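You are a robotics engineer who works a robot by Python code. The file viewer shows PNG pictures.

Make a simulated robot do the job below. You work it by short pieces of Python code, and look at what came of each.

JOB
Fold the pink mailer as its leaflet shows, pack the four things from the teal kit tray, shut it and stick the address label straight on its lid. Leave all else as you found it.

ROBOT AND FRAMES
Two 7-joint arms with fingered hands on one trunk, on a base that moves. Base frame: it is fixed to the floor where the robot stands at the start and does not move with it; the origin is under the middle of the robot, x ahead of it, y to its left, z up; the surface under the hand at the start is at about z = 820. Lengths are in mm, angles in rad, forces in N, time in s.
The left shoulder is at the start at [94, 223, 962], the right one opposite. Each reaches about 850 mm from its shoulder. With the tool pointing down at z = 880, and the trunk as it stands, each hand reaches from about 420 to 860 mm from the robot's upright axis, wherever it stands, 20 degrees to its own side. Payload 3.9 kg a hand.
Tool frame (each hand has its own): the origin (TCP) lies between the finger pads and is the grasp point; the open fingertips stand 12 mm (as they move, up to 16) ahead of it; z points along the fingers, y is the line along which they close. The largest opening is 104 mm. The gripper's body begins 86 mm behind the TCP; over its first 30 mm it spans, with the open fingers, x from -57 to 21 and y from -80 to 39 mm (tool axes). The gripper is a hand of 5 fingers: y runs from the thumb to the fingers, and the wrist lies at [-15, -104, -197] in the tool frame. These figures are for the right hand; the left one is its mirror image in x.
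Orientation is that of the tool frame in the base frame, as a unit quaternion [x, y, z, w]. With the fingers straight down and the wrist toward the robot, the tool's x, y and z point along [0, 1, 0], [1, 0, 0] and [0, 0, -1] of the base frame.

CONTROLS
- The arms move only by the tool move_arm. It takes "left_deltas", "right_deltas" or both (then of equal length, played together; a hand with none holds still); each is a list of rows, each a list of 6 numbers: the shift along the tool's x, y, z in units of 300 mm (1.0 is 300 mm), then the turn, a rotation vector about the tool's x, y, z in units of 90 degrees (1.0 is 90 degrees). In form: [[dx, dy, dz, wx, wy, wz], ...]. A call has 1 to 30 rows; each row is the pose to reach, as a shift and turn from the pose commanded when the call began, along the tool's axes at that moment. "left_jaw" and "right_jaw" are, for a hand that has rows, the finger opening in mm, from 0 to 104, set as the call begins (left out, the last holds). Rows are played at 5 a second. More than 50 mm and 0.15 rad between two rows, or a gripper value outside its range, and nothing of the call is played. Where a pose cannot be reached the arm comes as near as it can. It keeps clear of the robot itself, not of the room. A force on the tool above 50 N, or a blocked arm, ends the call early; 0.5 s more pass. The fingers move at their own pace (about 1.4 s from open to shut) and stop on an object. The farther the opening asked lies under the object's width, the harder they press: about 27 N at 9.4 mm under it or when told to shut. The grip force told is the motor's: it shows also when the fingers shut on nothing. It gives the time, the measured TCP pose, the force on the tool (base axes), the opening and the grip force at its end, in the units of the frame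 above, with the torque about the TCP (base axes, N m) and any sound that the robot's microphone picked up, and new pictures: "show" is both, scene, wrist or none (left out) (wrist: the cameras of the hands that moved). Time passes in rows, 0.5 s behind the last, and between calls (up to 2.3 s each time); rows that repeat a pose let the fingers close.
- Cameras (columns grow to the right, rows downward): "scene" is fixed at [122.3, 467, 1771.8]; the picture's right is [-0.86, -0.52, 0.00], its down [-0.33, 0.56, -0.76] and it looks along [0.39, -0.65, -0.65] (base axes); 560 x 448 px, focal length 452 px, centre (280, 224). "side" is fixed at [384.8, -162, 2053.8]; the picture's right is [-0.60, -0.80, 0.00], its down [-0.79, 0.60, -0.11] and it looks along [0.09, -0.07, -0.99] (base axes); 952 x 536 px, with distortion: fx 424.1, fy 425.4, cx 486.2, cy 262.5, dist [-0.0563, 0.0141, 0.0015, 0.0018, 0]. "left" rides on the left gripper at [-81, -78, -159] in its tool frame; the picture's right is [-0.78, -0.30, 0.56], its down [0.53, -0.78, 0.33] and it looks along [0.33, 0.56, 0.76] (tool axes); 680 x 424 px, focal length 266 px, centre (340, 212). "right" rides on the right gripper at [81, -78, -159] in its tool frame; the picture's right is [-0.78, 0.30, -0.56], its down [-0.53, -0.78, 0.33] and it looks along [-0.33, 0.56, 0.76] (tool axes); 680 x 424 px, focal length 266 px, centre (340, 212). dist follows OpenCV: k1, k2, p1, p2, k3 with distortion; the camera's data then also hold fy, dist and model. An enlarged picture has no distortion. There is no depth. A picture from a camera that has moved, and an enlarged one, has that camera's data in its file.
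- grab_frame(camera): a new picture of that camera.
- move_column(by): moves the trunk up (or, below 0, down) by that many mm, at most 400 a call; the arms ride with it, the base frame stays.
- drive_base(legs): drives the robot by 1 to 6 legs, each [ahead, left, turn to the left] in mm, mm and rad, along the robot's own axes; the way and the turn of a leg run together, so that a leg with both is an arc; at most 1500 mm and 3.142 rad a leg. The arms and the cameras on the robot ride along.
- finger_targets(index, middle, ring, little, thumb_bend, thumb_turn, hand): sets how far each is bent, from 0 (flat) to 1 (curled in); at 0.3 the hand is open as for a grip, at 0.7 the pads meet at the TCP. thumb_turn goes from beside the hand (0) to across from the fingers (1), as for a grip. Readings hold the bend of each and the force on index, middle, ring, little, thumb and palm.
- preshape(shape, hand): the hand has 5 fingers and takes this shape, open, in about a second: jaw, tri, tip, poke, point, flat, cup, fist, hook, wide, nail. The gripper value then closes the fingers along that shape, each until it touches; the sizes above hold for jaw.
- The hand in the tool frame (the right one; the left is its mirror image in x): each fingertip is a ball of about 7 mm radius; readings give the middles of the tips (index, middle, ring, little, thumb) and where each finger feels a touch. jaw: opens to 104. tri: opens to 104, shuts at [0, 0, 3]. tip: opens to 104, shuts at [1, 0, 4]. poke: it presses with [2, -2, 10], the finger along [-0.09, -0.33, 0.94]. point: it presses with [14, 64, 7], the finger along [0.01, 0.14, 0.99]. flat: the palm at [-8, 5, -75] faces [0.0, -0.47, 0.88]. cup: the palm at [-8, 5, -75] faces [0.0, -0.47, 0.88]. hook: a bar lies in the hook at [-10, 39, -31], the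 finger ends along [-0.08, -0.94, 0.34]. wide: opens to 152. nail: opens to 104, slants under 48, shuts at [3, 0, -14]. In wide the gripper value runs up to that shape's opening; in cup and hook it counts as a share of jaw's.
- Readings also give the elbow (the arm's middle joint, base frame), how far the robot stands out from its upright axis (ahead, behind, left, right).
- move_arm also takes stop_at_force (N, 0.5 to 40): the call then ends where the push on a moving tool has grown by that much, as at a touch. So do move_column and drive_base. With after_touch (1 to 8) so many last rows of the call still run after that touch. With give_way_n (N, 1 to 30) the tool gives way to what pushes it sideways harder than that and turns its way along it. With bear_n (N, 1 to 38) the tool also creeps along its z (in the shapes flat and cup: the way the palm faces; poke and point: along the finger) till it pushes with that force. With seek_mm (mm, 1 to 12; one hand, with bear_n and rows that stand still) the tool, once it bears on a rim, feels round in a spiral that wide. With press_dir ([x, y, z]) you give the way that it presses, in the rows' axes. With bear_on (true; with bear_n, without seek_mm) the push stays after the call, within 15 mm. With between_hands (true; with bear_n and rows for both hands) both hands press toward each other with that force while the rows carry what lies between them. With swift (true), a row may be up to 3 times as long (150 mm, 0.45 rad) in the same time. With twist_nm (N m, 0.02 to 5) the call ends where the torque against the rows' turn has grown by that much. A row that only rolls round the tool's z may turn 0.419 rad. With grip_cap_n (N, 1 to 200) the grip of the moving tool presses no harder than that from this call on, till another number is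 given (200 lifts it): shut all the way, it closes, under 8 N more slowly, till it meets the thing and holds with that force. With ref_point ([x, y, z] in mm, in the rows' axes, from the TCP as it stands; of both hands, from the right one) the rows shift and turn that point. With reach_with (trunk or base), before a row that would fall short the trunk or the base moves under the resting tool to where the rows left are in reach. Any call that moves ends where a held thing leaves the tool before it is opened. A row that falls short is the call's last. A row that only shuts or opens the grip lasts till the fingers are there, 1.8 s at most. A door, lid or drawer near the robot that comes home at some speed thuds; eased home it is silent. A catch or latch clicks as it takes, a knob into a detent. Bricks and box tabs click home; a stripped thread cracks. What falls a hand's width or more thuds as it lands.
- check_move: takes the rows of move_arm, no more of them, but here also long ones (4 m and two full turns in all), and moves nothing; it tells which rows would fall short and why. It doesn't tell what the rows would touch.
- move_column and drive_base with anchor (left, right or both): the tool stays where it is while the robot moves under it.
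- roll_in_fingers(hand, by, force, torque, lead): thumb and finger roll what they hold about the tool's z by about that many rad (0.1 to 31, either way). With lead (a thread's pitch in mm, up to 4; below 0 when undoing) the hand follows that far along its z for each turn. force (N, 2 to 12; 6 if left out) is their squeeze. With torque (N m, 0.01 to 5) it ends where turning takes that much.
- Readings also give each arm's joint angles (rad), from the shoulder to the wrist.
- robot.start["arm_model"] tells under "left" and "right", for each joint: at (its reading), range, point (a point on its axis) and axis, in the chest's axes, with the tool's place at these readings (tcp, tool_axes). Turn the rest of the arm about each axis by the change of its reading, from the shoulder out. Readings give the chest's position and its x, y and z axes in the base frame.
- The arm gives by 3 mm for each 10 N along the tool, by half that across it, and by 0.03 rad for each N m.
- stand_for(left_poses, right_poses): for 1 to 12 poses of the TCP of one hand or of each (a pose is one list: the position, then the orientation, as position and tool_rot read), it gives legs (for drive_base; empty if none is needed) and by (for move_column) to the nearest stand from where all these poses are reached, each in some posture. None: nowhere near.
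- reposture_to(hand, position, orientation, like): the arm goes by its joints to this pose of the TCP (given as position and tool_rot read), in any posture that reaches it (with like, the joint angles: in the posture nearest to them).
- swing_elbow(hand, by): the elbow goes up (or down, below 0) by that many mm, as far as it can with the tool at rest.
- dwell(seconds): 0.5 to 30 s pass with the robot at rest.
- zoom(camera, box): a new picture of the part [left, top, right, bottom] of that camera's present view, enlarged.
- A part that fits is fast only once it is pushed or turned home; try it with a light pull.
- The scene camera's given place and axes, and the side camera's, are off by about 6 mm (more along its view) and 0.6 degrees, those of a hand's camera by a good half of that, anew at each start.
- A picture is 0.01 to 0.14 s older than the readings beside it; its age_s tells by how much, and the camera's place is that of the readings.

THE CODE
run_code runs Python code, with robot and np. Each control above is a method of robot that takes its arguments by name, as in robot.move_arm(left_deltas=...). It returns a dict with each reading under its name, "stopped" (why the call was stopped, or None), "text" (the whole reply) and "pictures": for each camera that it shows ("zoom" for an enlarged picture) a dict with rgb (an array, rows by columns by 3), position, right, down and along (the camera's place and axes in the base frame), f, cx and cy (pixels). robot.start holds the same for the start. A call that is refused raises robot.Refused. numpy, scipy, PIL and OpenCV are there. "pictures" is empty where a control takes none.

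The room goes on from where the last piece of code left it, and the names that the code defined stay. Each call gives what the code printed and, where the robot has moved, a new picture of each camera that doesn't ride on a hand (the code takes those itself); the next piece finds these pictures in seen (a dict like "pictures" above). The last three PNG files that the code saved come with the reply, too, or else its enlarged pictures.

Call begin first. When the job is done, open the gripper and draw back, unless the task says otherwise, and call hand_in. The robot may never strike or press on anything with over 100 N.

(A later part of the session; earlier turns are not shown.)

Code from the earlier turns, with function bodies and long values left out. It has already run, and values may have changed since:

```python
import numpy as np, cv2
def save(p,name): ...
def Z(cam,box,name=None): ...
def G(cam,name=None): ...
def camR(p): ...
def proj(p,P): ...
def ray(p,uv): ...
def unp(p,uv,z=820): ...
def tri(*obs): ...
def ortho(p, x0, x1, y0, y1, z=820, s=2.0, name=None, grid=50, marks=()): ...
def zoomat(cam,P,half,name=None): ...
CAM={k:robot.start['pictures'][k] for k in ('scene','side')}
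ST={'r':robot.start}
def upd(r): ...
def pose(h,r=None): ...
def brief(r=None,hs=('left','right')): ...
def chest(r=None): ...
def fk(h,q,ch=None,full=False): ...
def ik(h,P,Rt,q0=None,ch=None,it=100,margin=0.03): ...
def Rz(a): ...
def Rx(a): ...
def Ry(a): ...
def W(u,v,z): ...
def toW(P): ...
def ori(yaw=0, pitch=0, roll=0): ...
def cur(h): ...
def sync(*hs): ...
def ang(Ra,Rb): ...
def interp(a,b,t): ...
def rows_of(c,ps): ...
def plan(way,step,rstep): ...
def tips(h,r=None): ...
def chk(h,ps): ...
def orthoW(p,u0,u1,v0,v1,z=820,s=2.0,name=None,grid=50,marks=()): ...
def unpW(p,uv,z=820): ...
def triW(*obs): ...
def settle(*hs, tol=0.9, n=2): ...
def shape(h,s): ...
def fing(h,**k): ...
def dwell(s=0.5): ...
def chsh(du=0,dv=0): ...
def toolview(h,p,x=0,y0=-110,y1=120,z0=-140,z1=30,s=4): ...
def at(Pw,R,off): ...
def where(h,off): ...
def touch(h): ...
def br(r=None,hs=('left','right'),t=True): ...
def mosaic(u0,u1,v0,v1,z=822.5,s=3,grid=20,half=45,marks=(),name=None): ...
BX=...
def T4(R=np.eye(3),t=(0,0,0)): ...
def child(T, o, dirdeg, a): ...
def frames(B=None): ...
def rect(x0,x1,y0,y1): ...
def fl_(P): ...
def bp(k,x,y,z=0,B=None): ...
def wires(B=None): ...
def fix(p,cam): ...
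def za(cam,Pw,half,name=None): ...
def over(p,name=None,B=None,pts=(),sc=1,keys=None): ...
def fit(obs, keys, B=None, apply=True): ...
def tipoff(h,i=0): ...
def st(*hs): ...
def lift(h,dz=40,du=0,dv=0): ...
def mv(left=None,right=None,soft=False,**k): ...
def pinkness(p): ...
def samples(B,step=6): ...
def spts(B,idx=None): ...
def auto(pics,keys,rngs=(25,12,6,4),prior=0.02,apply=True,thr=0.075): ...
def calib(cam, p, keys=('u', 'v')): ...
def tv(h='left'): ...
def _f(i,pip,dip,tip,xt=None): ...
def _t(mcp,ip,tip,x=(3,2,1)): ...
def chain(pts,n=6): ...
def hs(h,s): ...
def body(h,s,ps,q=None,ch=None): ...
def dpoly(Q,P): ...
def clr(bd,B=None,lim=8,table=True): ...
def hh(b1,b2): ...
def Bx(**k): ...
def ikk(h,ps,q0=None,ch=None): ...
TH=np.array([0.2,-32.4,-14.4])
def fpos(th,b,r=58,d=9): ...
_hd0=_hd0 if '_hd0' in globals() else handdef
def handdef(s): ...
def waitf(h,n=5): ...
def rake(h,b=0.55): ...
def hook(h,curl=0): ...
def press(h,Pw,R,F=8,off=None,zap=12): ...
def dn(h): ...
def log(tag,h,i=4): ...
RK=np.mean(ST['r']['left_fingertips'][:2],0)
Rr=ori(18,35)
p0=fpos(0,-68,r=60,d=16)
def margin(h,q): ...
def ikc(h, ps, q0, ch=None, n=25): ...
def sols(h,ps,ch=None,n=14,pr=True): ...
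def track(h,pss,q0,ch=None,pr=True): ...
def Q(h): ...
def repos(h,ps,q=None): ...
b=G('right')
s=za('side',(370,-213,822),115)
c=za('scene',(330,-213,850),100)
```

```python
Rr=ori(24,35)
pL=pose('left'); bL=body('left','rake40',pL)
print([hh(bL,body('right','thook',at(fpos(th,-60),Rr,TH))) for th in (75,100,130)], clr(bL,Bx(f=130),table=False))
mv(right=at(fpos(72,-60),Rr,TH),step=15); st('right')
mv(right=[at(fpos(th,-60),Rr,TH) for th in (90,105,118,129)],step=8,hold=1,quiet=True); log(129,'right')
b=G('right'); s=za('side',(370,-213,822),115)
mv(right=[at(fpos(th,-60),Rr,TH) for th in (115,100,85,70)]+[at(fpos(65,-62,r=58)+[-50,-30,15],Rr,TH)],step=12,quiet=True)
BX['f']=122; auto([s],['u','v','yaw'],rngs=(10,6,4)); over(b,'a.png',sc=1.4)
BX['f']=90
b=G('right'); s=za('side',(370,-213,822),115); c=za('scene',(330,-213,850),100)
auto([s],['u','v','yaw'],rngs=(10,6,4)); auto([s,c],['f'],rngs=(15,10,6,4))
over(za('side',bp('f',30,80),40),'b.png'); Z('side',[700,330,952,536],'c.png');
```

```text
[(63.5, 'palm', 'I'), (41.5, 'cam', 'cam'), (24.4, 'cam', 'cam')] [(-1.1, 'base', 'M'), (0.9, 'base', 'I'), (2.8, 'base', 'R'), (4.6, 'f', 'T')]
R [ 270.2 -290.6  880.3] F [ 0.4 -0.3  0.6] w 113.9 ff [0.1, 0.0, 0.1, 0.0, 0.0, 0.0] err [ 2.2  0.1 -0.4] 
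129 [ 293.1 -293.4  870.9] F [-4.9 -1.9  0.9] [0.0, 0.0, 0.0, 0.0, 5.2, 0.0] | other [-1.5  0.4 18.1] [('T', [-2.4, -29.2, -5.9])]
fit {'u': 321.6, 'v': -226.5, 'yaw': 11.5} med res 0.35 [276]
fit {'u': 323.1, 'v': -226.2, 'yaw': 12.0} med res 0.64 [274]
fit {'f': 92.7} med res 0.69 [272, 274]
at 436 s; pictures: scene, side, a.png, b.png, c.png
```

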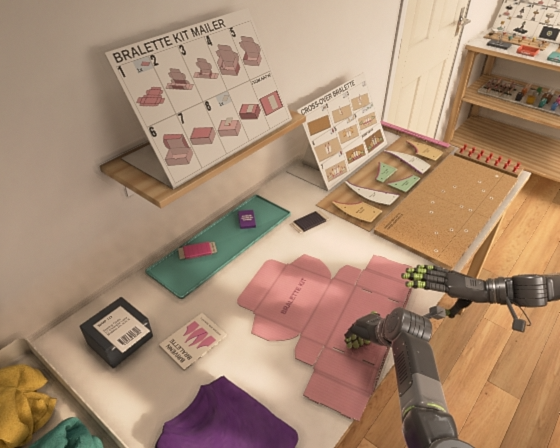

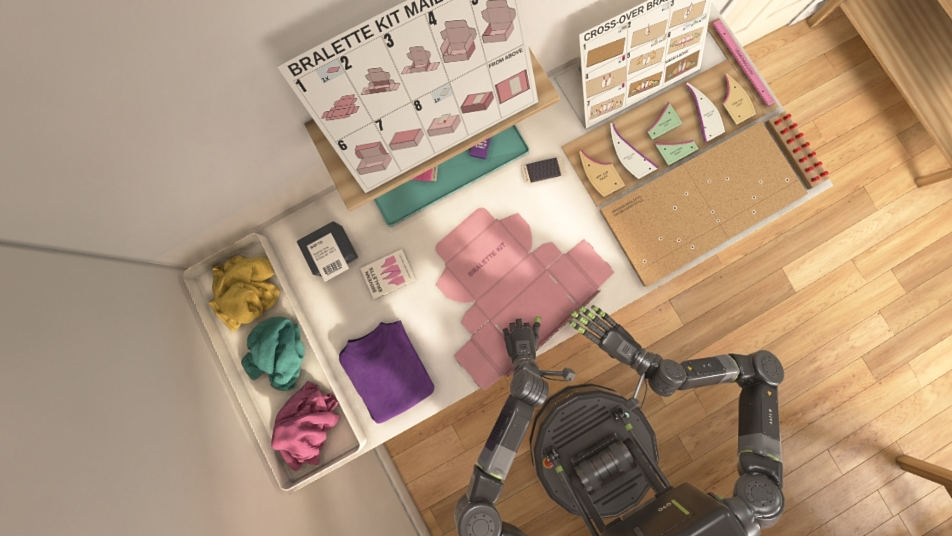

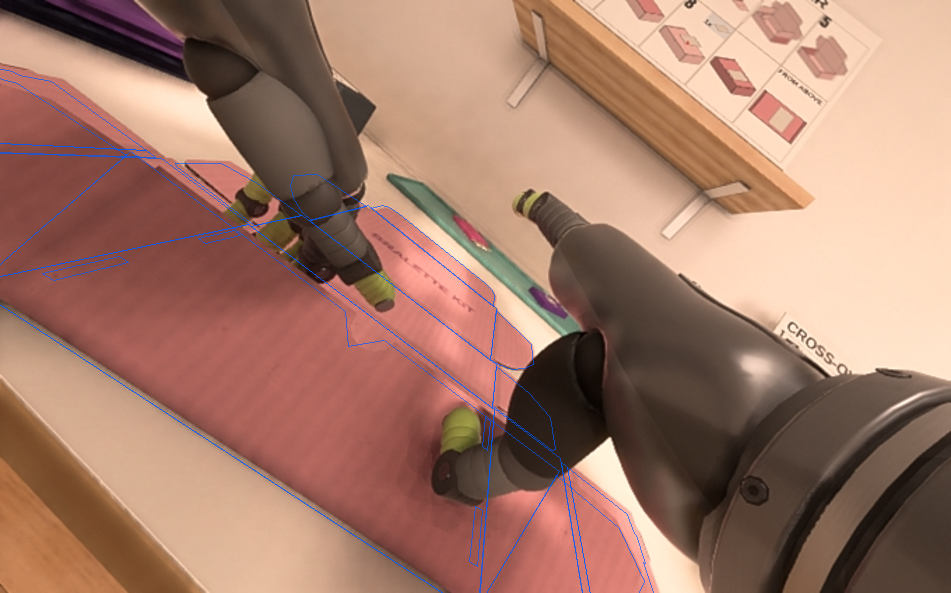

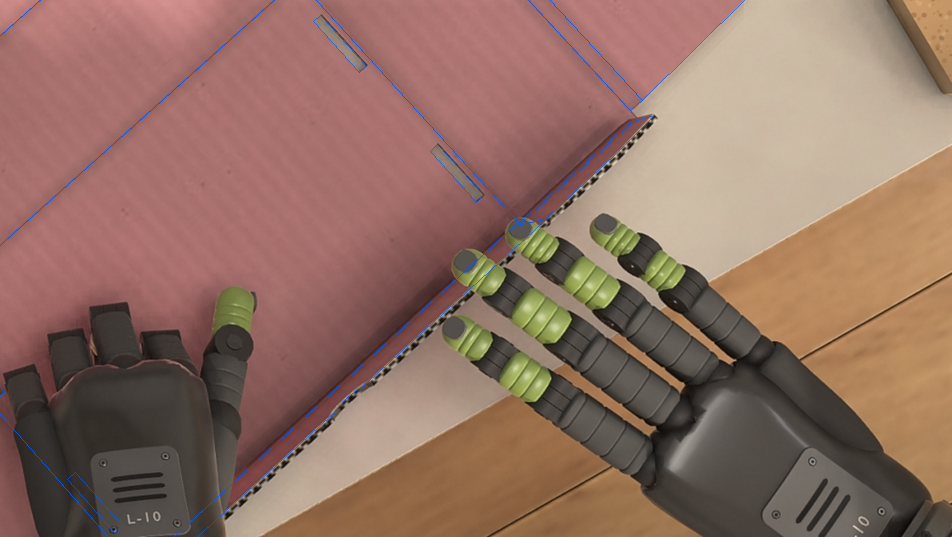

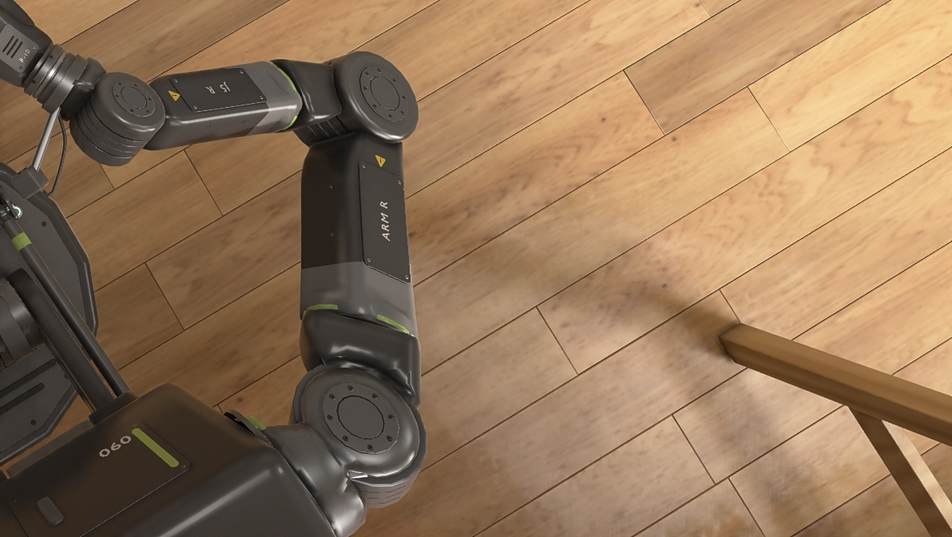

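```python
BX['f']=91
print('easel foot',unpW(CAM['side'],(895,461),0))
lift('left',110)
Bt=Bx(u=365,v=-160,yaw=-25)
ch=chsh(180,0)
FI=np.array([11.6,96.4,-24.3])
def spos(th,B,L=150,b=-128,d=9):
    B=dict(B); B['b']=th; return bp('b',L,b,-d,B)
Rs=ori(65,20)
print('stick'); S0=sols('right',at(spos(0,Bt)+[0,0,21],Rs,FI),ch)
for q in S0[:2]:
    print('track'); track('right',[at(spos(th,Bt),Rs,FI) for th in (15,45,70,95,120,140)],q,ch)
print('left pinch'); sols('left',(W(*bp('f',48,-30,0,Bt)),ori(-25,0)),ch)
print('left pinch now'); sols('left',(W(*bp('f',48,-30,0)),ori(12,0)),ch)
print('left hold'); pL=at(bp('base',-30,-20,8,Bt),ori(-25,0),RK); sols('left',pL,ch)
bL=body('left','rake40',pL)
for th,ld in ((90,15),(110,19),(125,19),(125,0)):
    B=dict(Bt); B.update(b=th,lid=ld); print(th,ld,clr(bL,B,table=False))
```

```text
easel foot [-1209.2 -1463.5     0. ]
!! off target left 14.7 0.031
L [ 277.4 -163.7  930.8] F [-0.  -0.4 -0.1] w 53.9 ff [0.0, 0.0, 0.1, 0.0, 0.0, 0.0]  
stick
    1.53  0.78 -1.61  1.00 -0.57  0.89  1.73 m 0.95 elbow [ 140.6 -652.2  999.8]
    1.10  0.61 -0.60  1.00  1.72 -1.23 -1.16 m 0.78 elbow [ 129.4 -614.7  901.1]
    1.79 -0.09  2.18  1.00  2.07  1.59  0.99 m 0.31 elbow [ 226.4 -423.5 1056.9]
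    1.91  0.61 -2.54  1.00 -2.75 -0.85 -1.89 m 0.03 elbow [ 171.9 -615.4 1084.1]
track
    1.52  0.80 -1.52  1.04 -0.68  0.91  1.82 m 1.01 elbow [ 135.2 -658.   999.5]
    1.62  0.93 -1.50  1.32 -0.81  0.88  2.07 m 0.93 elbow [ 110.  -686.6 1028. ]
    1.68  1.04 -1.49  1.59 -0.92  0.82  2.29 m 0.71 elbow [  81.5 -709.1 1043.1]
    1.74  1.14 -1.53  1.87 -1.03  0.72  2.50 m 0.50 elbow [  52.5 -726.6 1053.6]
    1.83  1.22 -1.69  2.12 -1.19  0.58  2.69 m 0.31 elbow [  29.8 -737.4 1062.2]
    2.08  1.21 -2.09  2.26 -1.34  0.37  2.84 m 0.17 elbow [  25.6 -737.4 1086.6]
track
    1.12  0.63 -0.61  1.04  1.73 -1.23 -1.11 m 0.78 elbow [ 128.5 -621.2  907.6]
    1.15  0.75 -0.65  1.32  1.76 -1.22 -0.87 m 0.79 elbow [ 113.3 -651.8  928.1]
    1.14  0.87 -0.66  1.59  1.77 -1.17 -0.66 m 0.84 elbow [  90.7 -678.4  940.6]
    1.08  0.97 -0.65  1.87  1.74 -1.09 -0.47 m 0.64 elbow [  63.3 -700.   945.8]
    0.98  1.06 -0.66  2.12  1.66 -0.97 -0.31 m 0.40 elbow [  34.  -716.4  946.2]
    0.87  1.11 -0.69  2.26  1.54 -0.86 -0.22 m 0.25 elbow [  12.2 -724.4  942.2]
left pinch
    1.56  0.83 -1.31  2.16  1.05 -1.33  0.90 m 0.35 elbow [ 130.9  238.2 1015.5]
    1.85  0.85 -1.64  2.17 -2.04  1.15 -2.14 m 0.35 elbow [ 128.7  242.  1075.3]
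left pinch now
    2.14  0.21 -1.86  2.16  1.24 -1.54  2.17 m 0.36 elbow [ 199.3   59.3 1173. ]
    2.19  0.20 -1.91  2.16 -1.88  1.48 -0.95 m 0.36 elbow [ 193.8   54.5 1187.6]
left hold
    1.52  0.67 -1.40  2.15  0.89 -1.35  1.05 m 0.36 elbow [161.7 197.3 996.3]
    1.79  0.67 -1.70  2.15 -2.19  1.17 -1.95 m 0.36 elbow [ 166.5  198.4 1062.7]
    0.58 -0.37 -0.17  2.15 -0.15 -1.98 -0.32 m 0.03 elbow [  38.6 -112.8  781.3]
90 15 [(-0.9, 'base', 'M'), (1.1, 'base', 'I'), (3.1, 'base', 'R')]
110 19 [(-0.9, 'base', 'M'), (1.1, 'base', 'I'), (3.1, 'base', 'R')]
125 19 [(-30.3, 'tk', 'wrist'), (-9.7, 'lid', 'L'), (-9.4, 'lid', 'palm'), (-7.8, 'lid', 'R'), (-7.7, 'tk', 'palm'), (-6.2, 'lid', 'I'), (-5.7, 'lid', 'M'), (-4.7, 'tk', 'cam'), (-0.9, 'base', 'M'), (0.1, 'lid', 'wrist'), (1.1, 'base', 'I'), (3.1, 'base', 'R')]
125 0 [(-0.9, 'base', 'M'), (1.1, 'base', 'I'), (3.1, 'base', 'R')]
at 439 s; pictures: scene, side
```

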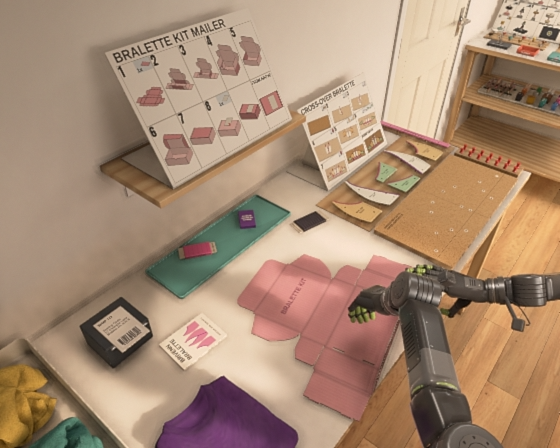

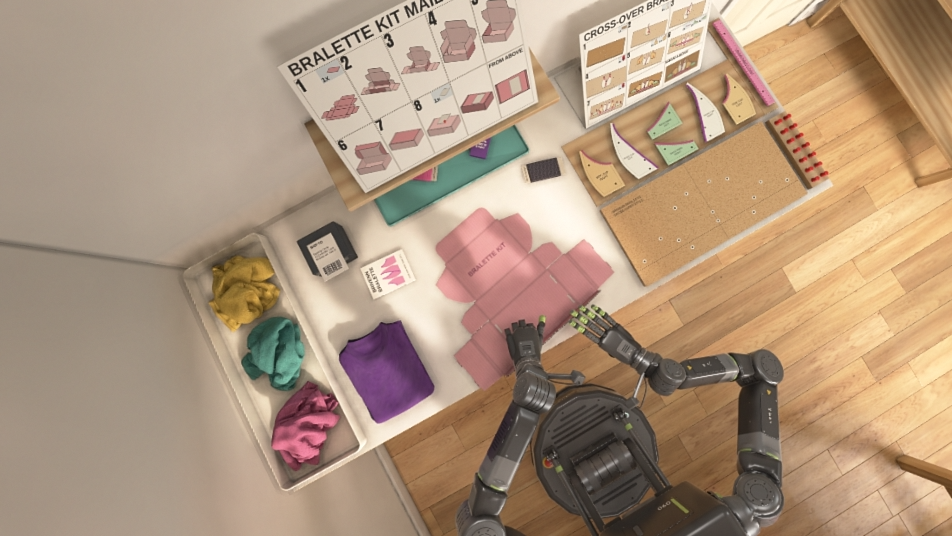

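```python
sync()
mv(left=(W(200,0,1020),ori(-10,0)),right=(W(200,-520,1020),ori(30,25)))
shape('right','flat'); waitf('right'); print(ST['r']['right_fingertips'],ST['r']['right_bend'])
for k in (dict(thumb_bend=0),dict(thumb_bend=0,thumb_turn=0),dict(thumb_bend=1,thumb_turn=0),dict(thumb_bend=1,thumb_turn=.5)):
    fing('right',**k); waitf('right'); print(k,ST['r']['right_fingertips'][4],ST['r']['right_bend'])
shape('right','flat'); waitf('right'); print(ST['r']['right_fingertips'],ST['r']['right_bend'])
shape('left','tri')
r=upd(robot.drive_base(legs=[[180,0,0]])); sync(); print(r['robot x, y, heading'],toW(r['chest position'])); br()
```

```text
L [ 202.6   -0.1 1024.7] F [-0.2 -0.1  0.7] w 53.9 ff [0.0, 0.1, 0.1, 0.0, 0.1, 0.0] err [ 2.6 -0.1  4.7] 
R [ 200.6 -520.4 1022.7] F [-0.2 -0.3 -0.3] w 114.1 ff [0.0, 0.0, 0.0, 0.0, 0.0, 0.0] err [ 0.6 -0.4  2.7] 
[[12.5, 96.4, -25.0], [-10.9, 106.3, -19.2], [-32.7, 98.4, -24.6], [-54.0, 76.1, -36.5], [41.4, 55.5, -46.7]] [0.0, 0.0, 0.0, 0.0, 0.32, 0.0]
{'thumb_bend': 0} [106.7, -45.0, -89.1] [0.0, 0.0, 0.0, 0.0, 0.03, 0.0]
{'thumb_bend': 0, 'thumb_turn': 0} [106.8, -45.8, -89.0] [0.0, 0.0, 0.0, 0.0, 0.03, 0.0]
{'thumb_bend': 1, 'thumb_turn': 0} [40.2, 43.6, -53.4] [0.0, 0.0, 0.0, 0.0, 0.97, 0.0]
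{'thumb_bend': 1, 'thumb_turn': 0.5} [39.1, 41.6, -47.4] [0.0, 0.0, 0.0, 0.0, 0.99, 0.06]
[[12.5, 96.4, -25.0], [-10.9, 106.3, -19.2], [-32.7, 98.4, -24.6], [-54.0, 76.1, -36.5], [40.5, 57.3, -46.4]] [0.0, 0.0, 0.0, 0.0, 0.7, 0.0]
[-192.6, -192.0, -0.133] [-146.7 -213.9 1061. ]
L [ 378.3   -1.2 1024.8] F [-0.6 -0.1  1.5] w 103.5 ff [0.0, 0.0, 0.0, 0.0, 0.0, 0.1]  
R [ 374.6 -521.7 1022.4] F [ 0.3 -0.3 -0.1] w 96.1 ff [0.1, 0.0, 0.1, 0.0, 0.0, 0.0]
at 458 s; pictures: scene, side
```

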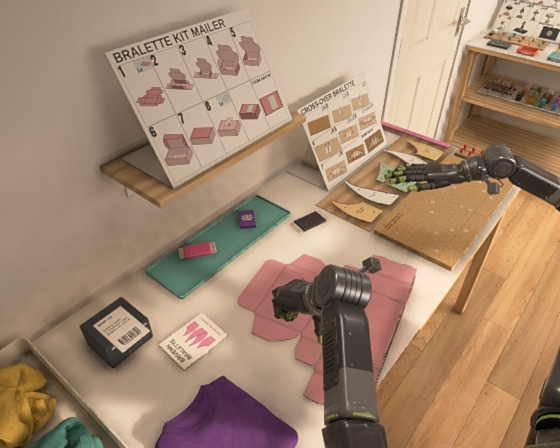

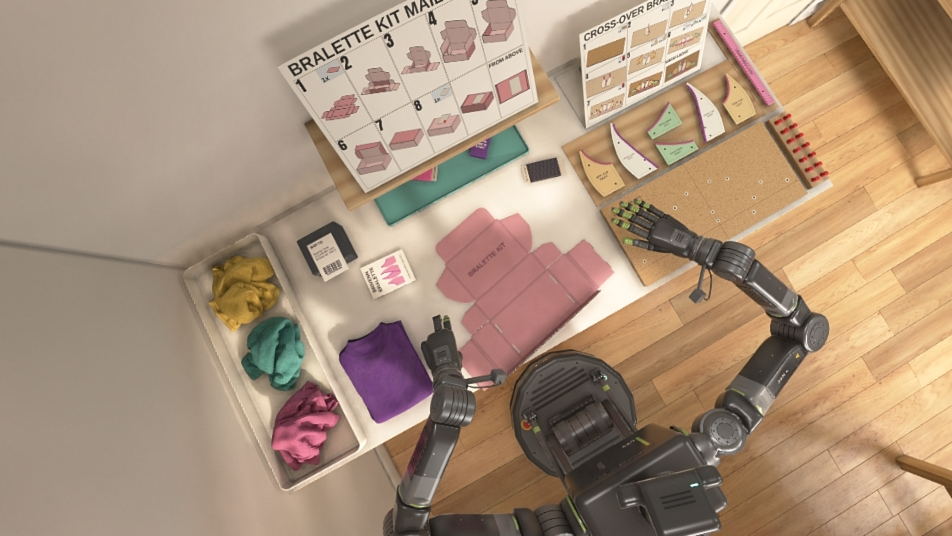

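```python
src=r'''
_hd1=_hd1 if '_hd1' in globals() else handdef
def handdef(s):
    if s=='spread': return _hd0('flat')[:4]+[_t((48,-42,),(-44,-92),(-45,-89),(48,80,107))[:1]+[(48,-40,-98,11),(80,-44,-92,9),(107,-45,-89,8)]]
    if s.startswith('tri'): j=_hd0('jaw'+s[3:]); return j[:2]+_hd0('poke')[2:4]+[j[4]]
    return _hd1(s)
def views(P=None,hs=115,hc=100):
    P=P if P is not None else (BX['u']+30,BX['v'],840)
    return za('side',P,hs),za('scene',P,hc)
def register(pics,keys=('u','v','yaw')):
    auto(pics,list(keys),rngs=(12,6,4))
    s,c=views()
    for cam,p in (('side',s),('scene',c)): calib(cam,p)
'''
open('h13.py','w').write(src); exec(src)
fing('right',thumb_bend=0)
mv(left=(W(250,-60,960),ori(0,0)),lj=45); st('left')
a=G('left'); b=G('right')
auto([a],['u','v','yaw'],apply=False); auto([b],['u','v','yaw'],apply=False)
register([a,b])
save(np.vstack([over(a,sc=1.4),over(b,sc=1.4)]),'b.png')
```

```text
L [252.7 -61.4 959.4] F [-0.4 -0.1  0.9] w 44.4 ff [0.1, 0.1, 0.0, 0.0, 0.1, 0.1] err [ 2.7 -1.4 -0.6] 
fit {'u': 323.0, 'v': -231.1, 'yaw': 11.4} med res 0.55 [202]
fit {'u': 324.1, 'v': -230.6, 'yaw': 12.0} med res 0.83 [134]
fit {'u': 323.3, 'v': -230.9, 'yaw': 11.8} med res 1.02 [191, 127]
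fit {'u': 323.3, 'v': -225.5} med res 0.96 [278]
side [ 1.9 -5.3  0. ]
fit {'u': 322.6, 'v': -227.4} med res 0.67 [276]
scene [-8.8 -7.3  0. ]
at 462 s; pictures: scene, side, b.png
```

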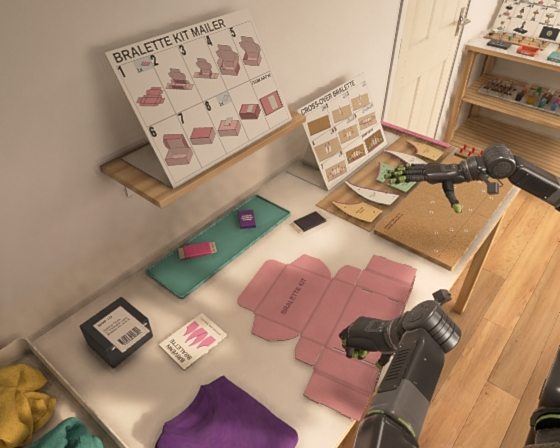

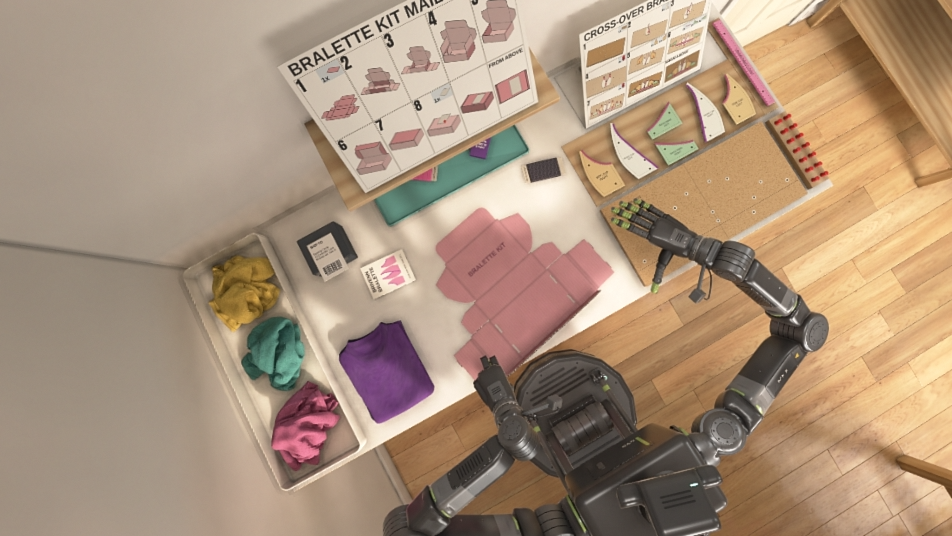

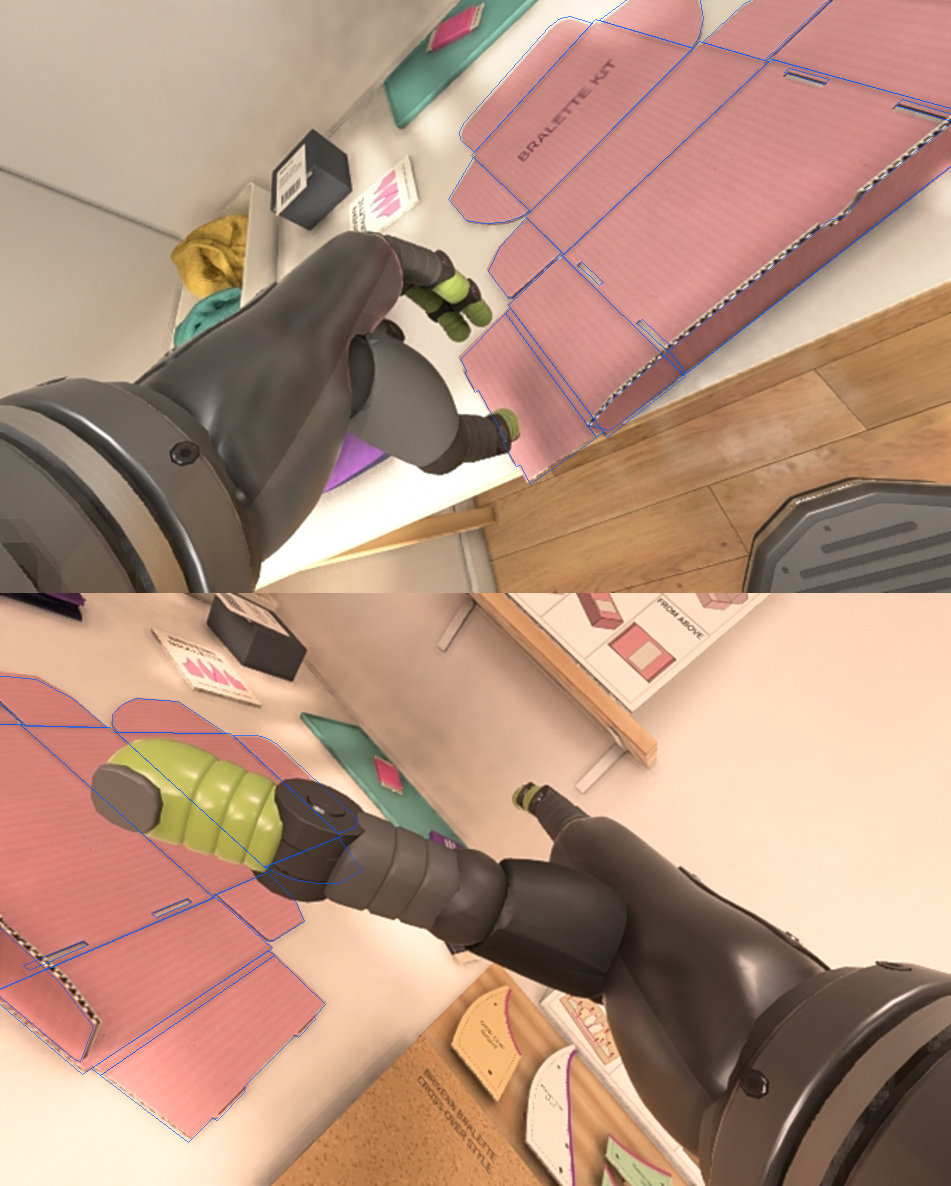

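```python
Bt=Bx(u=365,v=-165,yaw=-25)
def gp(B,b=-25,h=45,dz=0,pitch=0,roll=0): return (W(*(bp('f',h,-b,0,B)+[0,0,dz])),ori(B['yaw'],pitch,roll))
chk('left',[gp(BX,dz=70),gp(BX),gp(Bx(u=345,v=-200,yaw=-5)),gp(Bt),gp(Bt,dz=90)])
mv(left=gp(BX,dz=60)); st('left')
print(Q('left').tolist(),toW(ST['r']['left_elbow']))
mv(left=gp(BX),step=10)
mv(left=(None,None),lj=0,hold=8,grip_cap_n=20)
a=G('left'); over(a,'a.png',sc=1.4);
```

```text
every row is in reach
left fingertips at the last pose, as now bent (base frame): [[287.0, -214.0, 953.0], [295.0, -201.0, 953.0], [273.0, -167.0, 1012.0], [278.0, -157.0, 1019.0], [239.0, -175.0, 954.0]]
L [ 255.4 -268.4  926.8] F [ 0.4 -0.1 -0.1] w 44.3 ff [0.0, 0.0, 0.1, 0.1, 0.1, 0.1] err [-3.6  1.3  0.3] 
[2.154, 0.099, -1.705, 1.943, -1.794, 1.627, -1.107] [ 196.3   23.7 1184.1]
L [ 260.1 -268.6  866.1] F [-0.3 -0.4 -1.6] w 44.3 ff [0.0, 0.0, 0.1, 0.1, 0.0, 0.1] err [ 1.2  1.2 -0.4] 
L [ 260.5 -268.9  866.2] F [ 0.1 -0.1  0. ] w 0.1 ff [6.7, 11.3, 0.0, 0.0, 18.0, 0.1] err [ 1.5  0.9 -0.3]  touch I:[-6.9  0.   4. ]@[ 261.9 -275.6  862.2] M:[7.7 0.1 3.3]@[ 259.  -261.3  862.9] T:[ 0.1 -2.7  2. ]@[ 257.8 -269.3  864.2]
at 471 s; pictures: scene, side, a.png
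```

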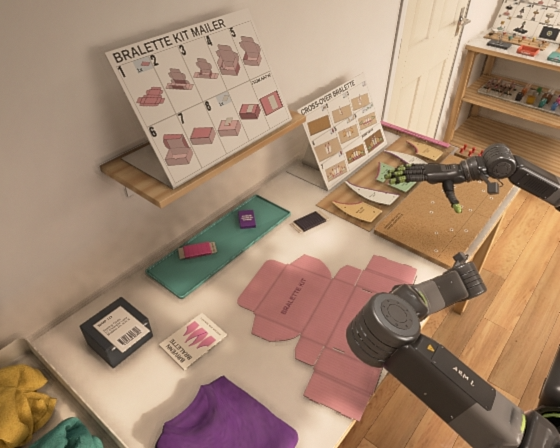

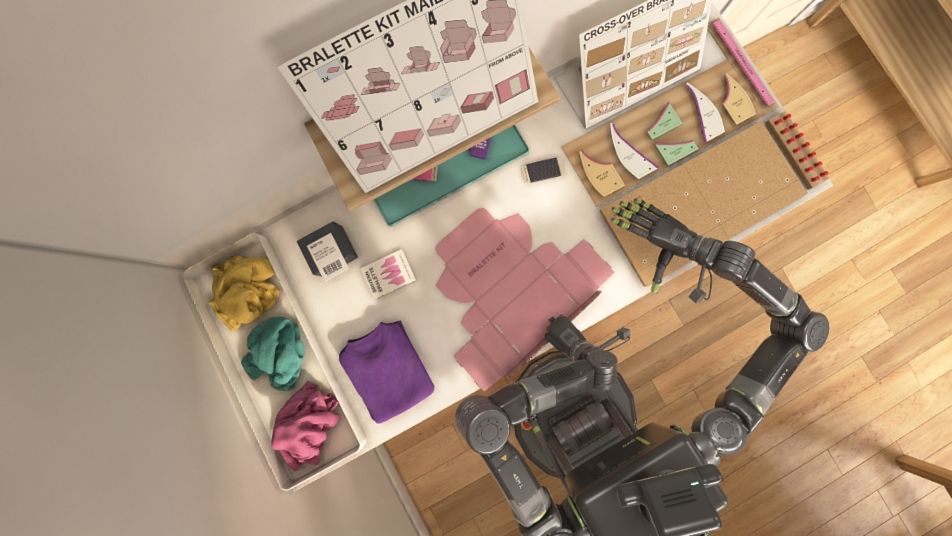

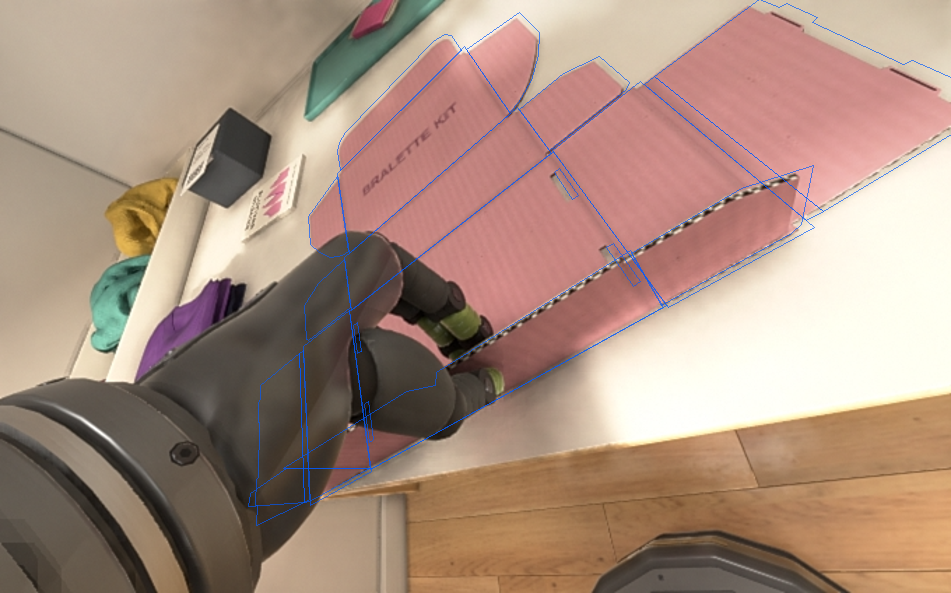

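```python
mv(left=[gp(BX,dz=4),gp(Bx(u=345,v=-200,yaw=-5),dz=4),gp(Bt,dz=4)],step=8,rstep=0.04)
BX.update(u=365,v=-165,yaw=-25)
s,c=views(); auto([s],['u','v','yaw']); over(s,'a.png');
print(Q('right').tolist())
```

```text
L [ 292.  -155.4  870. ] F [ 0.1 -0.7 -0.9] w 0.1 ff [9.4, 9.3, 0.0, 0.0, 18.8, 0.0] err [ 1.8  2.3 -0.5]  touch I:[-10.7   1.2   3.5]@[ 288.5 -165.6  866.5] M:[ 6.7 -1.6  4.2]@[ 293.4 -148.6  865.8] T:[ 0.7 -4.1  3. ]@[ 288.6 -153.   867. ]
fit {'u': 361.0, 'v': -150.8, 'yaw': -14.5} med res 0.58 [280]
[1.339, 1.321, -0.766, 1.904, 1.593, -0.922, 0.03]
at 475 s; pictures: scene, side, a.png
```

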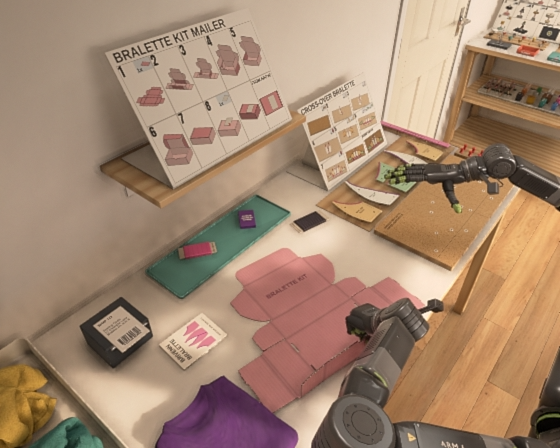

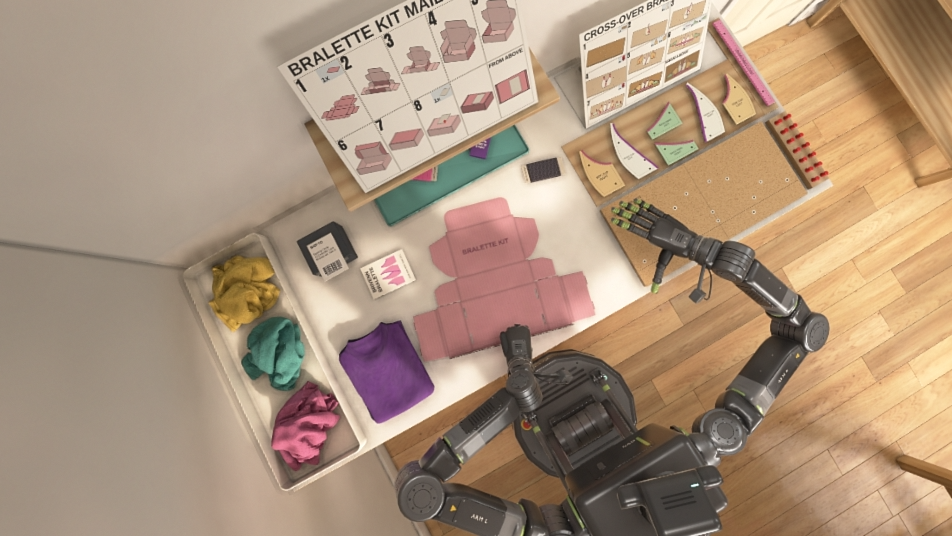

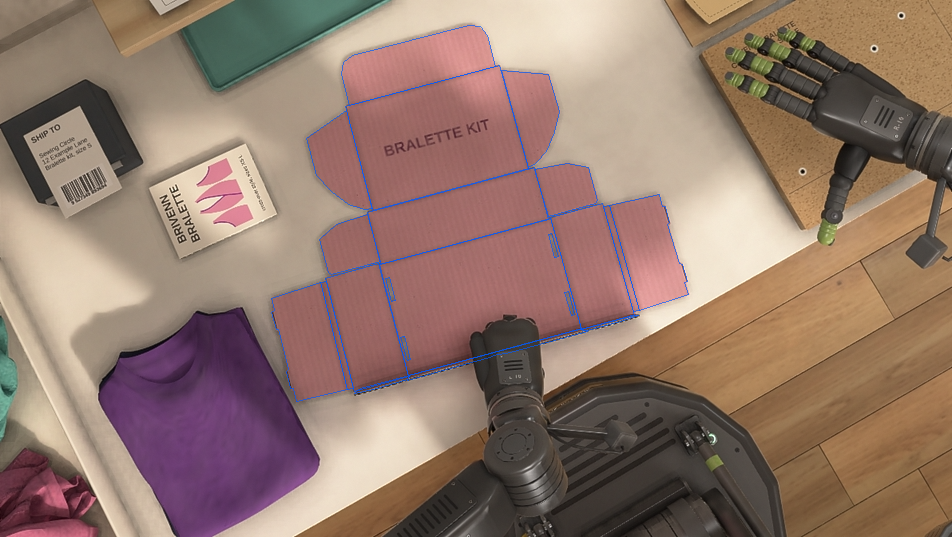

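```python
p,R=cur('left')
mv(left=[(p+W(0,-10,35),ori(-29,0)),(p+W(3,-15,75),ori(-31,0))],step=6,rstep=0.04)
s,c=views(hs=115,hc=110)
BX['tilt']=-8; BX['z']=870; BX['yaw']=-20
save(s,'a.png'); save(c,'b.png')
pa=za('side',(230,-545,840),25); pb=za('scene',(230,-545,840),25)
save(np.hstack([cv2.resize(pa['rgb'],(796,448)),pb['rgb']]),'c.png')
```

```text
L [ 296.  -171.6  946.2] F [-0.1 -0.1 -0.8] w 0.1 ff [8.8, 9.8, 0.1, 0.1, 18.6, 0.1] err [2.8 1.1 0.7]  touch I:[-9.8  1.2  2.5]@[ 291.9 -180.6  943.7] M:[ 6.8 -2.1  3.6]@[ 297.7 -164.7  942.6] T:[-0.6 -3.1  3.2]@[ 293.  -170.5  943. ]
at 478 s; pictures: scene, side, a.png, b.png, c.png
```

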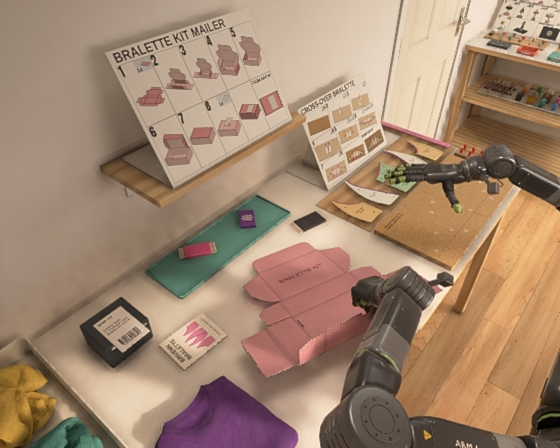

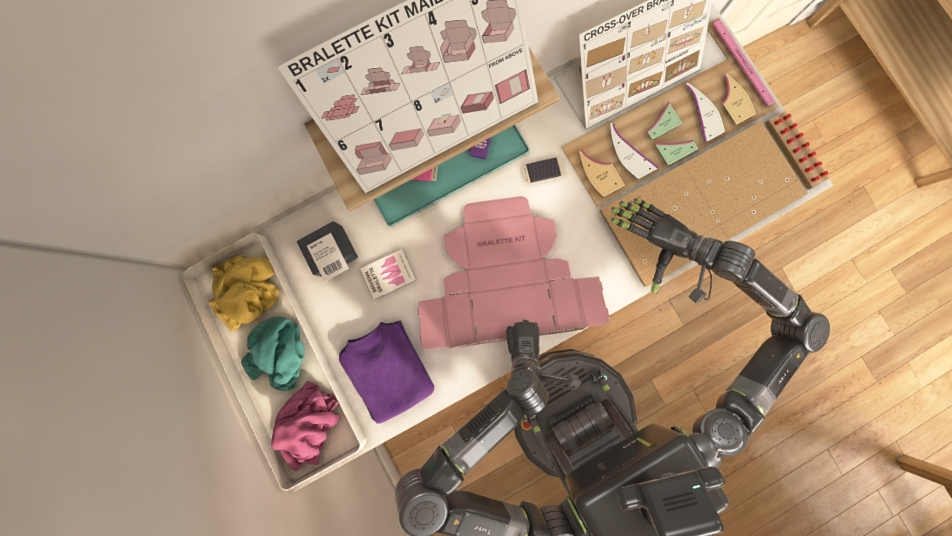

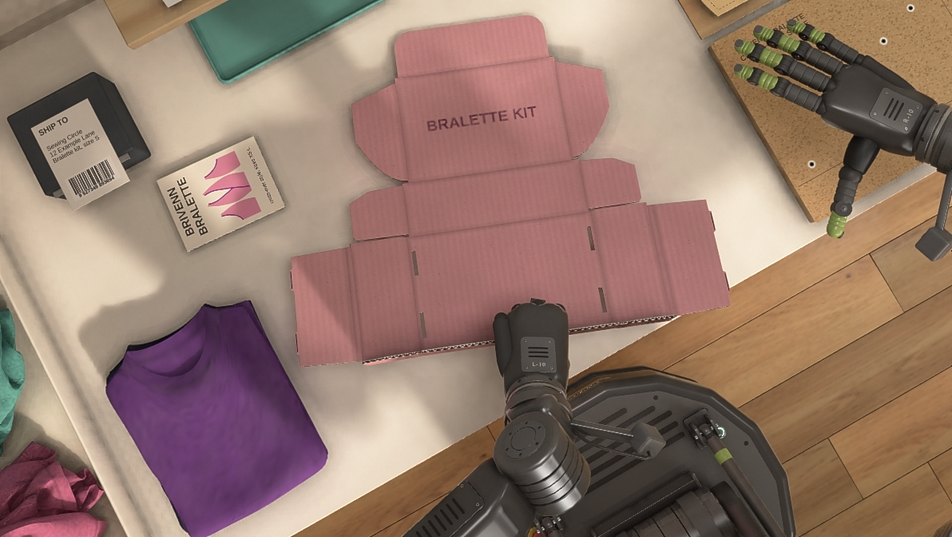

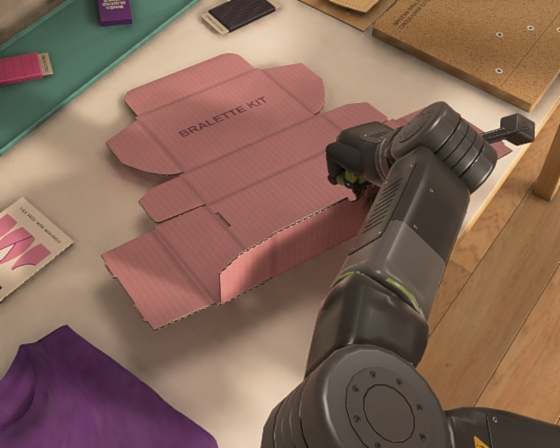

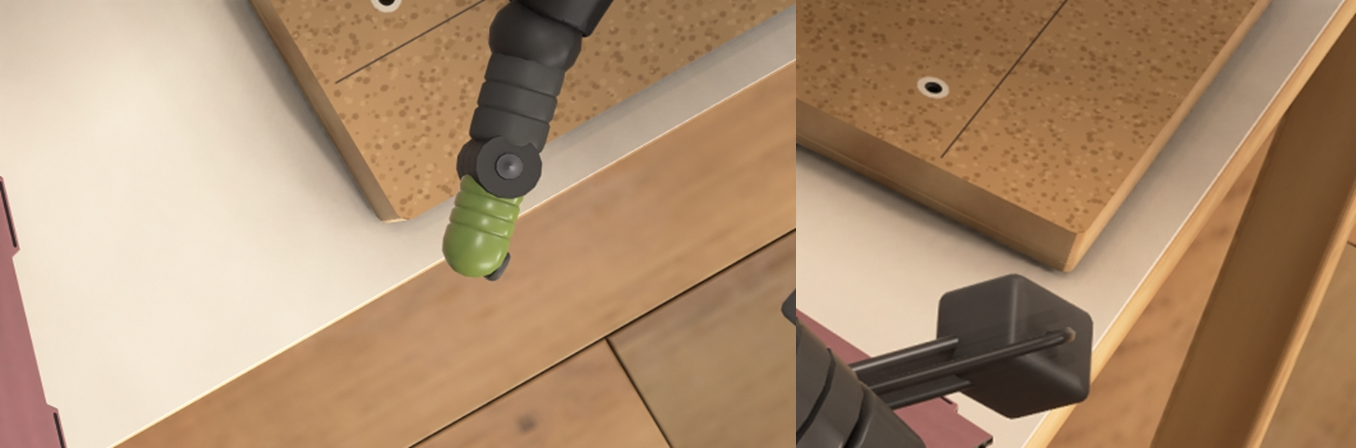

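```python
print('cork top',triW((pa,(406*952/796,219*537/448)),(pb,(1078-796,234))))
BX.update(u=357,v=-172,yaw=-23,tilt=-14,z=880,b=5,lid=3,f=86)
auto([s,c],['u','v','yaw','z','tilt','b','lid'],rngs=(25,15,8,5,4))
auto([s,c],['u','v','yaw','z','tilt','b','lid','lo','ro','tk'],rngs=(6,4))
print('dust tip',bp('dr',58.5,62),bp('dr',58.5,112),bp('dr',45,37),'tuck',bp('tk',62,0))
over(s,'a.png'); over(c,'b.png',sc=1.7)
Rs=ori(BX['yaw']+90,20)
P1=bp('lid',75,-200); P1[2]=870
chk('right',[at(P1+[0,-30,50],Rs,FI),at(P1,Rs,FI),at(P1-[0,0,36],Rs,FI)])
print(body('right','spread',at(P1-[0,0,36],Rs,FI))[0][:,2].min())
```

```text
cork top (array([ 231. , -551.2,  832. ]), [0.6, 0.6])
fit {'u': 359.7, 'v': -173.6, 'yaw': -21.6, 'z': 884.1, 'tilt': -12.6, 'b': 2.2, 'lid': 0.4} med res 0.42 [312, 153]
fit {'u': 359.4, 'v': -174.0, 'yaw': -21.4, 'z': 884.1, 'tilt': -12.6, 'b': 1.7, 'lid': 0.9, 'lo': 3.2, 'ro': -0.9, 'tk': -0.2} med res 0.39 [311, 162]
dust tip [ 485.  -396.8  844.9] [ 530.9 -414.8  836.3] [ 467.  -375.3  849.2] tuck [ 671.9 -296.6  820.7]
every row is in reach
right fingertips at the last pose, as now bent (base frame): [[421.0, -497.0, 835.0], [447.0, -498.0, 833.0], [462.0, -517.0, 835.0], [468.0, -549.0, 839.0], [263.0, -587.0, 847.0]]
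832.3030224857612
at 478 s; pictures: scene, side, a.png, b.png
```

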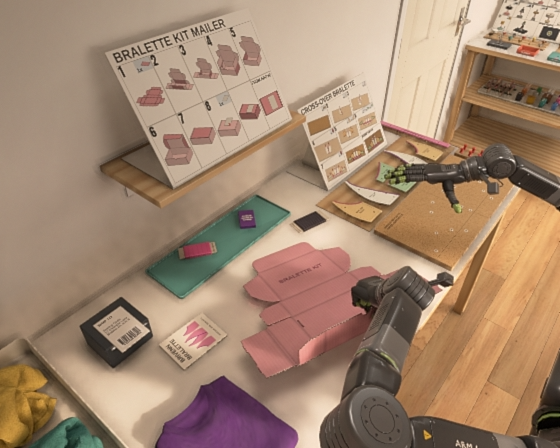

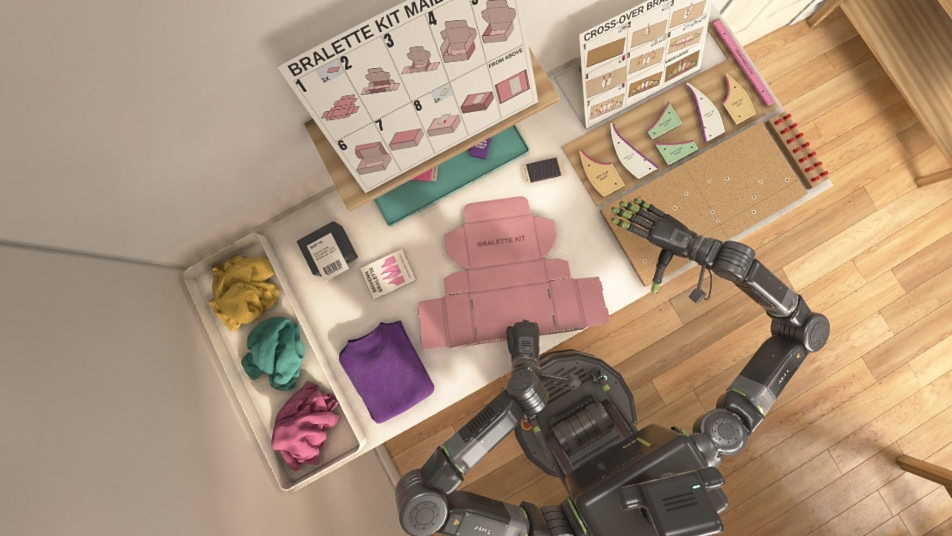

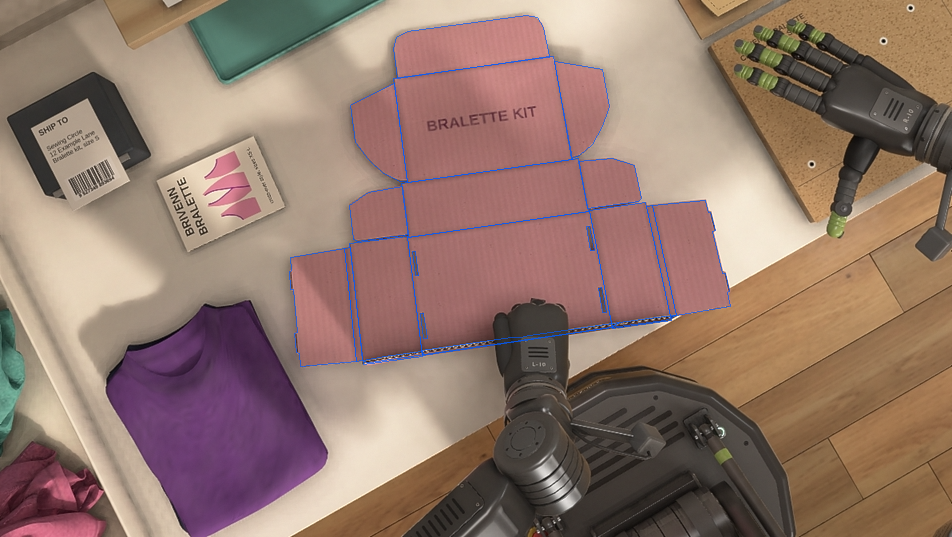

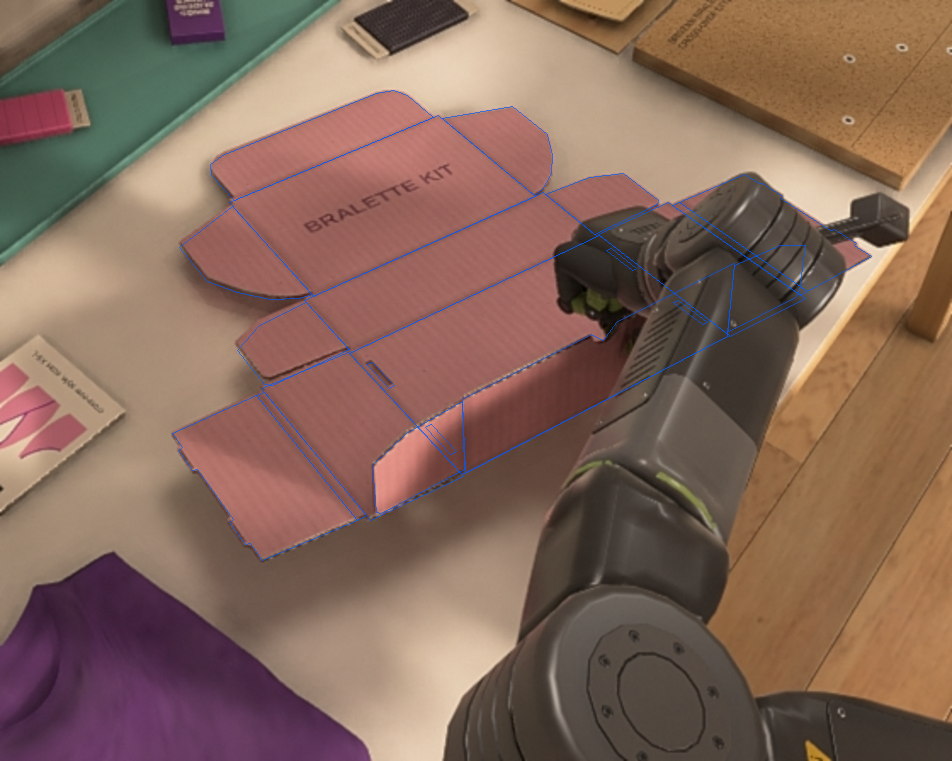

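```python
p,R=cur('left')
mv(left=(p+W(6,-2,45),ori(-31,-4)),step=6)
s,c=views(hs=115,hc=110)
BX.update(z=921,tilt=-19,u=363)
auto([s,c],['u','v','yaw','z','tilt','b','lid'],rngs=(15,8,5,4))
print('dust tip',bp('dr',58.5,62),bp('dr',58.5,112),bp('dr',45,37),'tuck',bp('tk',62,0))
Rs=ori(BX['yaw']+90,20)
P1=bp('lid',55,-200); P1[2]=834
print(clr(body('right','spread',at(P1,Rs,FI)),lim=15))
P2=bp('lid',55,-122); P2[2]=834
print(clr(body('right','spread',at(P2,Rs,FI)),lim=15))
mv(right=[at(P1+[-10,-30,90],Rs,FI),at(P1+[0,0,15],Rs,FI)],step=20); st('right')
print(tips('right'),Q('right').tolist(),toW(ST['r']['right_elbow']))
b=G('right'); over(b,'a.png',sc=1.4);
```

```text
L [ 301.6 -172.8  990.4] F [-0.8 -0.7 -1.4] w 0.1 ff [8.0, 10.5, 0.1, 0.0, 18.4, 0.0] err [ 2.4  1.9 -0.1]  touch I:[-10.1   1.3   3.2]@[ 297.2 -182.   987.2] M:[7. 0. 4.]@[ 304.9 -166.7  986.3] T:[-0.4 -2.7  3.9]@[ 298.8 -171.6  986.7]
fit {'u': 359.7, 'v': -174.5, 'yaw': -22.5, 'z': 921.8, 'tilt': -19.0, 'b': 2.5, 'lid': -0.3} med res 0.51 [314, 166]
dust tip [ 476.1 -397.5  861.1] [ 520.3 -415.8  846.7] [ 459.2 -375.9  868.3] tuck [ 661.2 -299.3  820.6]
[(5.0, 'table', 'M'), (7.0, 'table', 'I'), (8.8, 'table', 'R'), (10.7, 'table', 'L')]
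[(-9.1, 'dr', 'R'), (-4.4, 'dr', 'M'), (-1.9, 'dr', 'L'), (0.7, 'dr', 'I'), (5.0, 'table', 'M'), (7.0, 'table', 'I'), (8.8, 'table', 'R'), (10.7, 'table', 'L'), (14.6, 'lid', 'R')]
R [ 435.1 -512.6  795.2] F [-0.9 -0.7 -0.2] w 168.3 ff [0.0, 0.0, 0.1, 0.1, 0.0, 0.0] err [ 0.6 -1.6  2. ] 
[[ 454.6 -429.8  850.3]
 [ 480.5 -428.2  848. ]
 [ 497.2 -445.   850.3]
 [ 507.5 -476.2  853.9]
 [ 308.6 -539.2  864.1]] [1.107, 0.859, -0.789, 1.121, 2.011, -1.22, -1.239] [  81.5 -673.9  934.9]
at 485 s; pictures: scene, side, a.png
```

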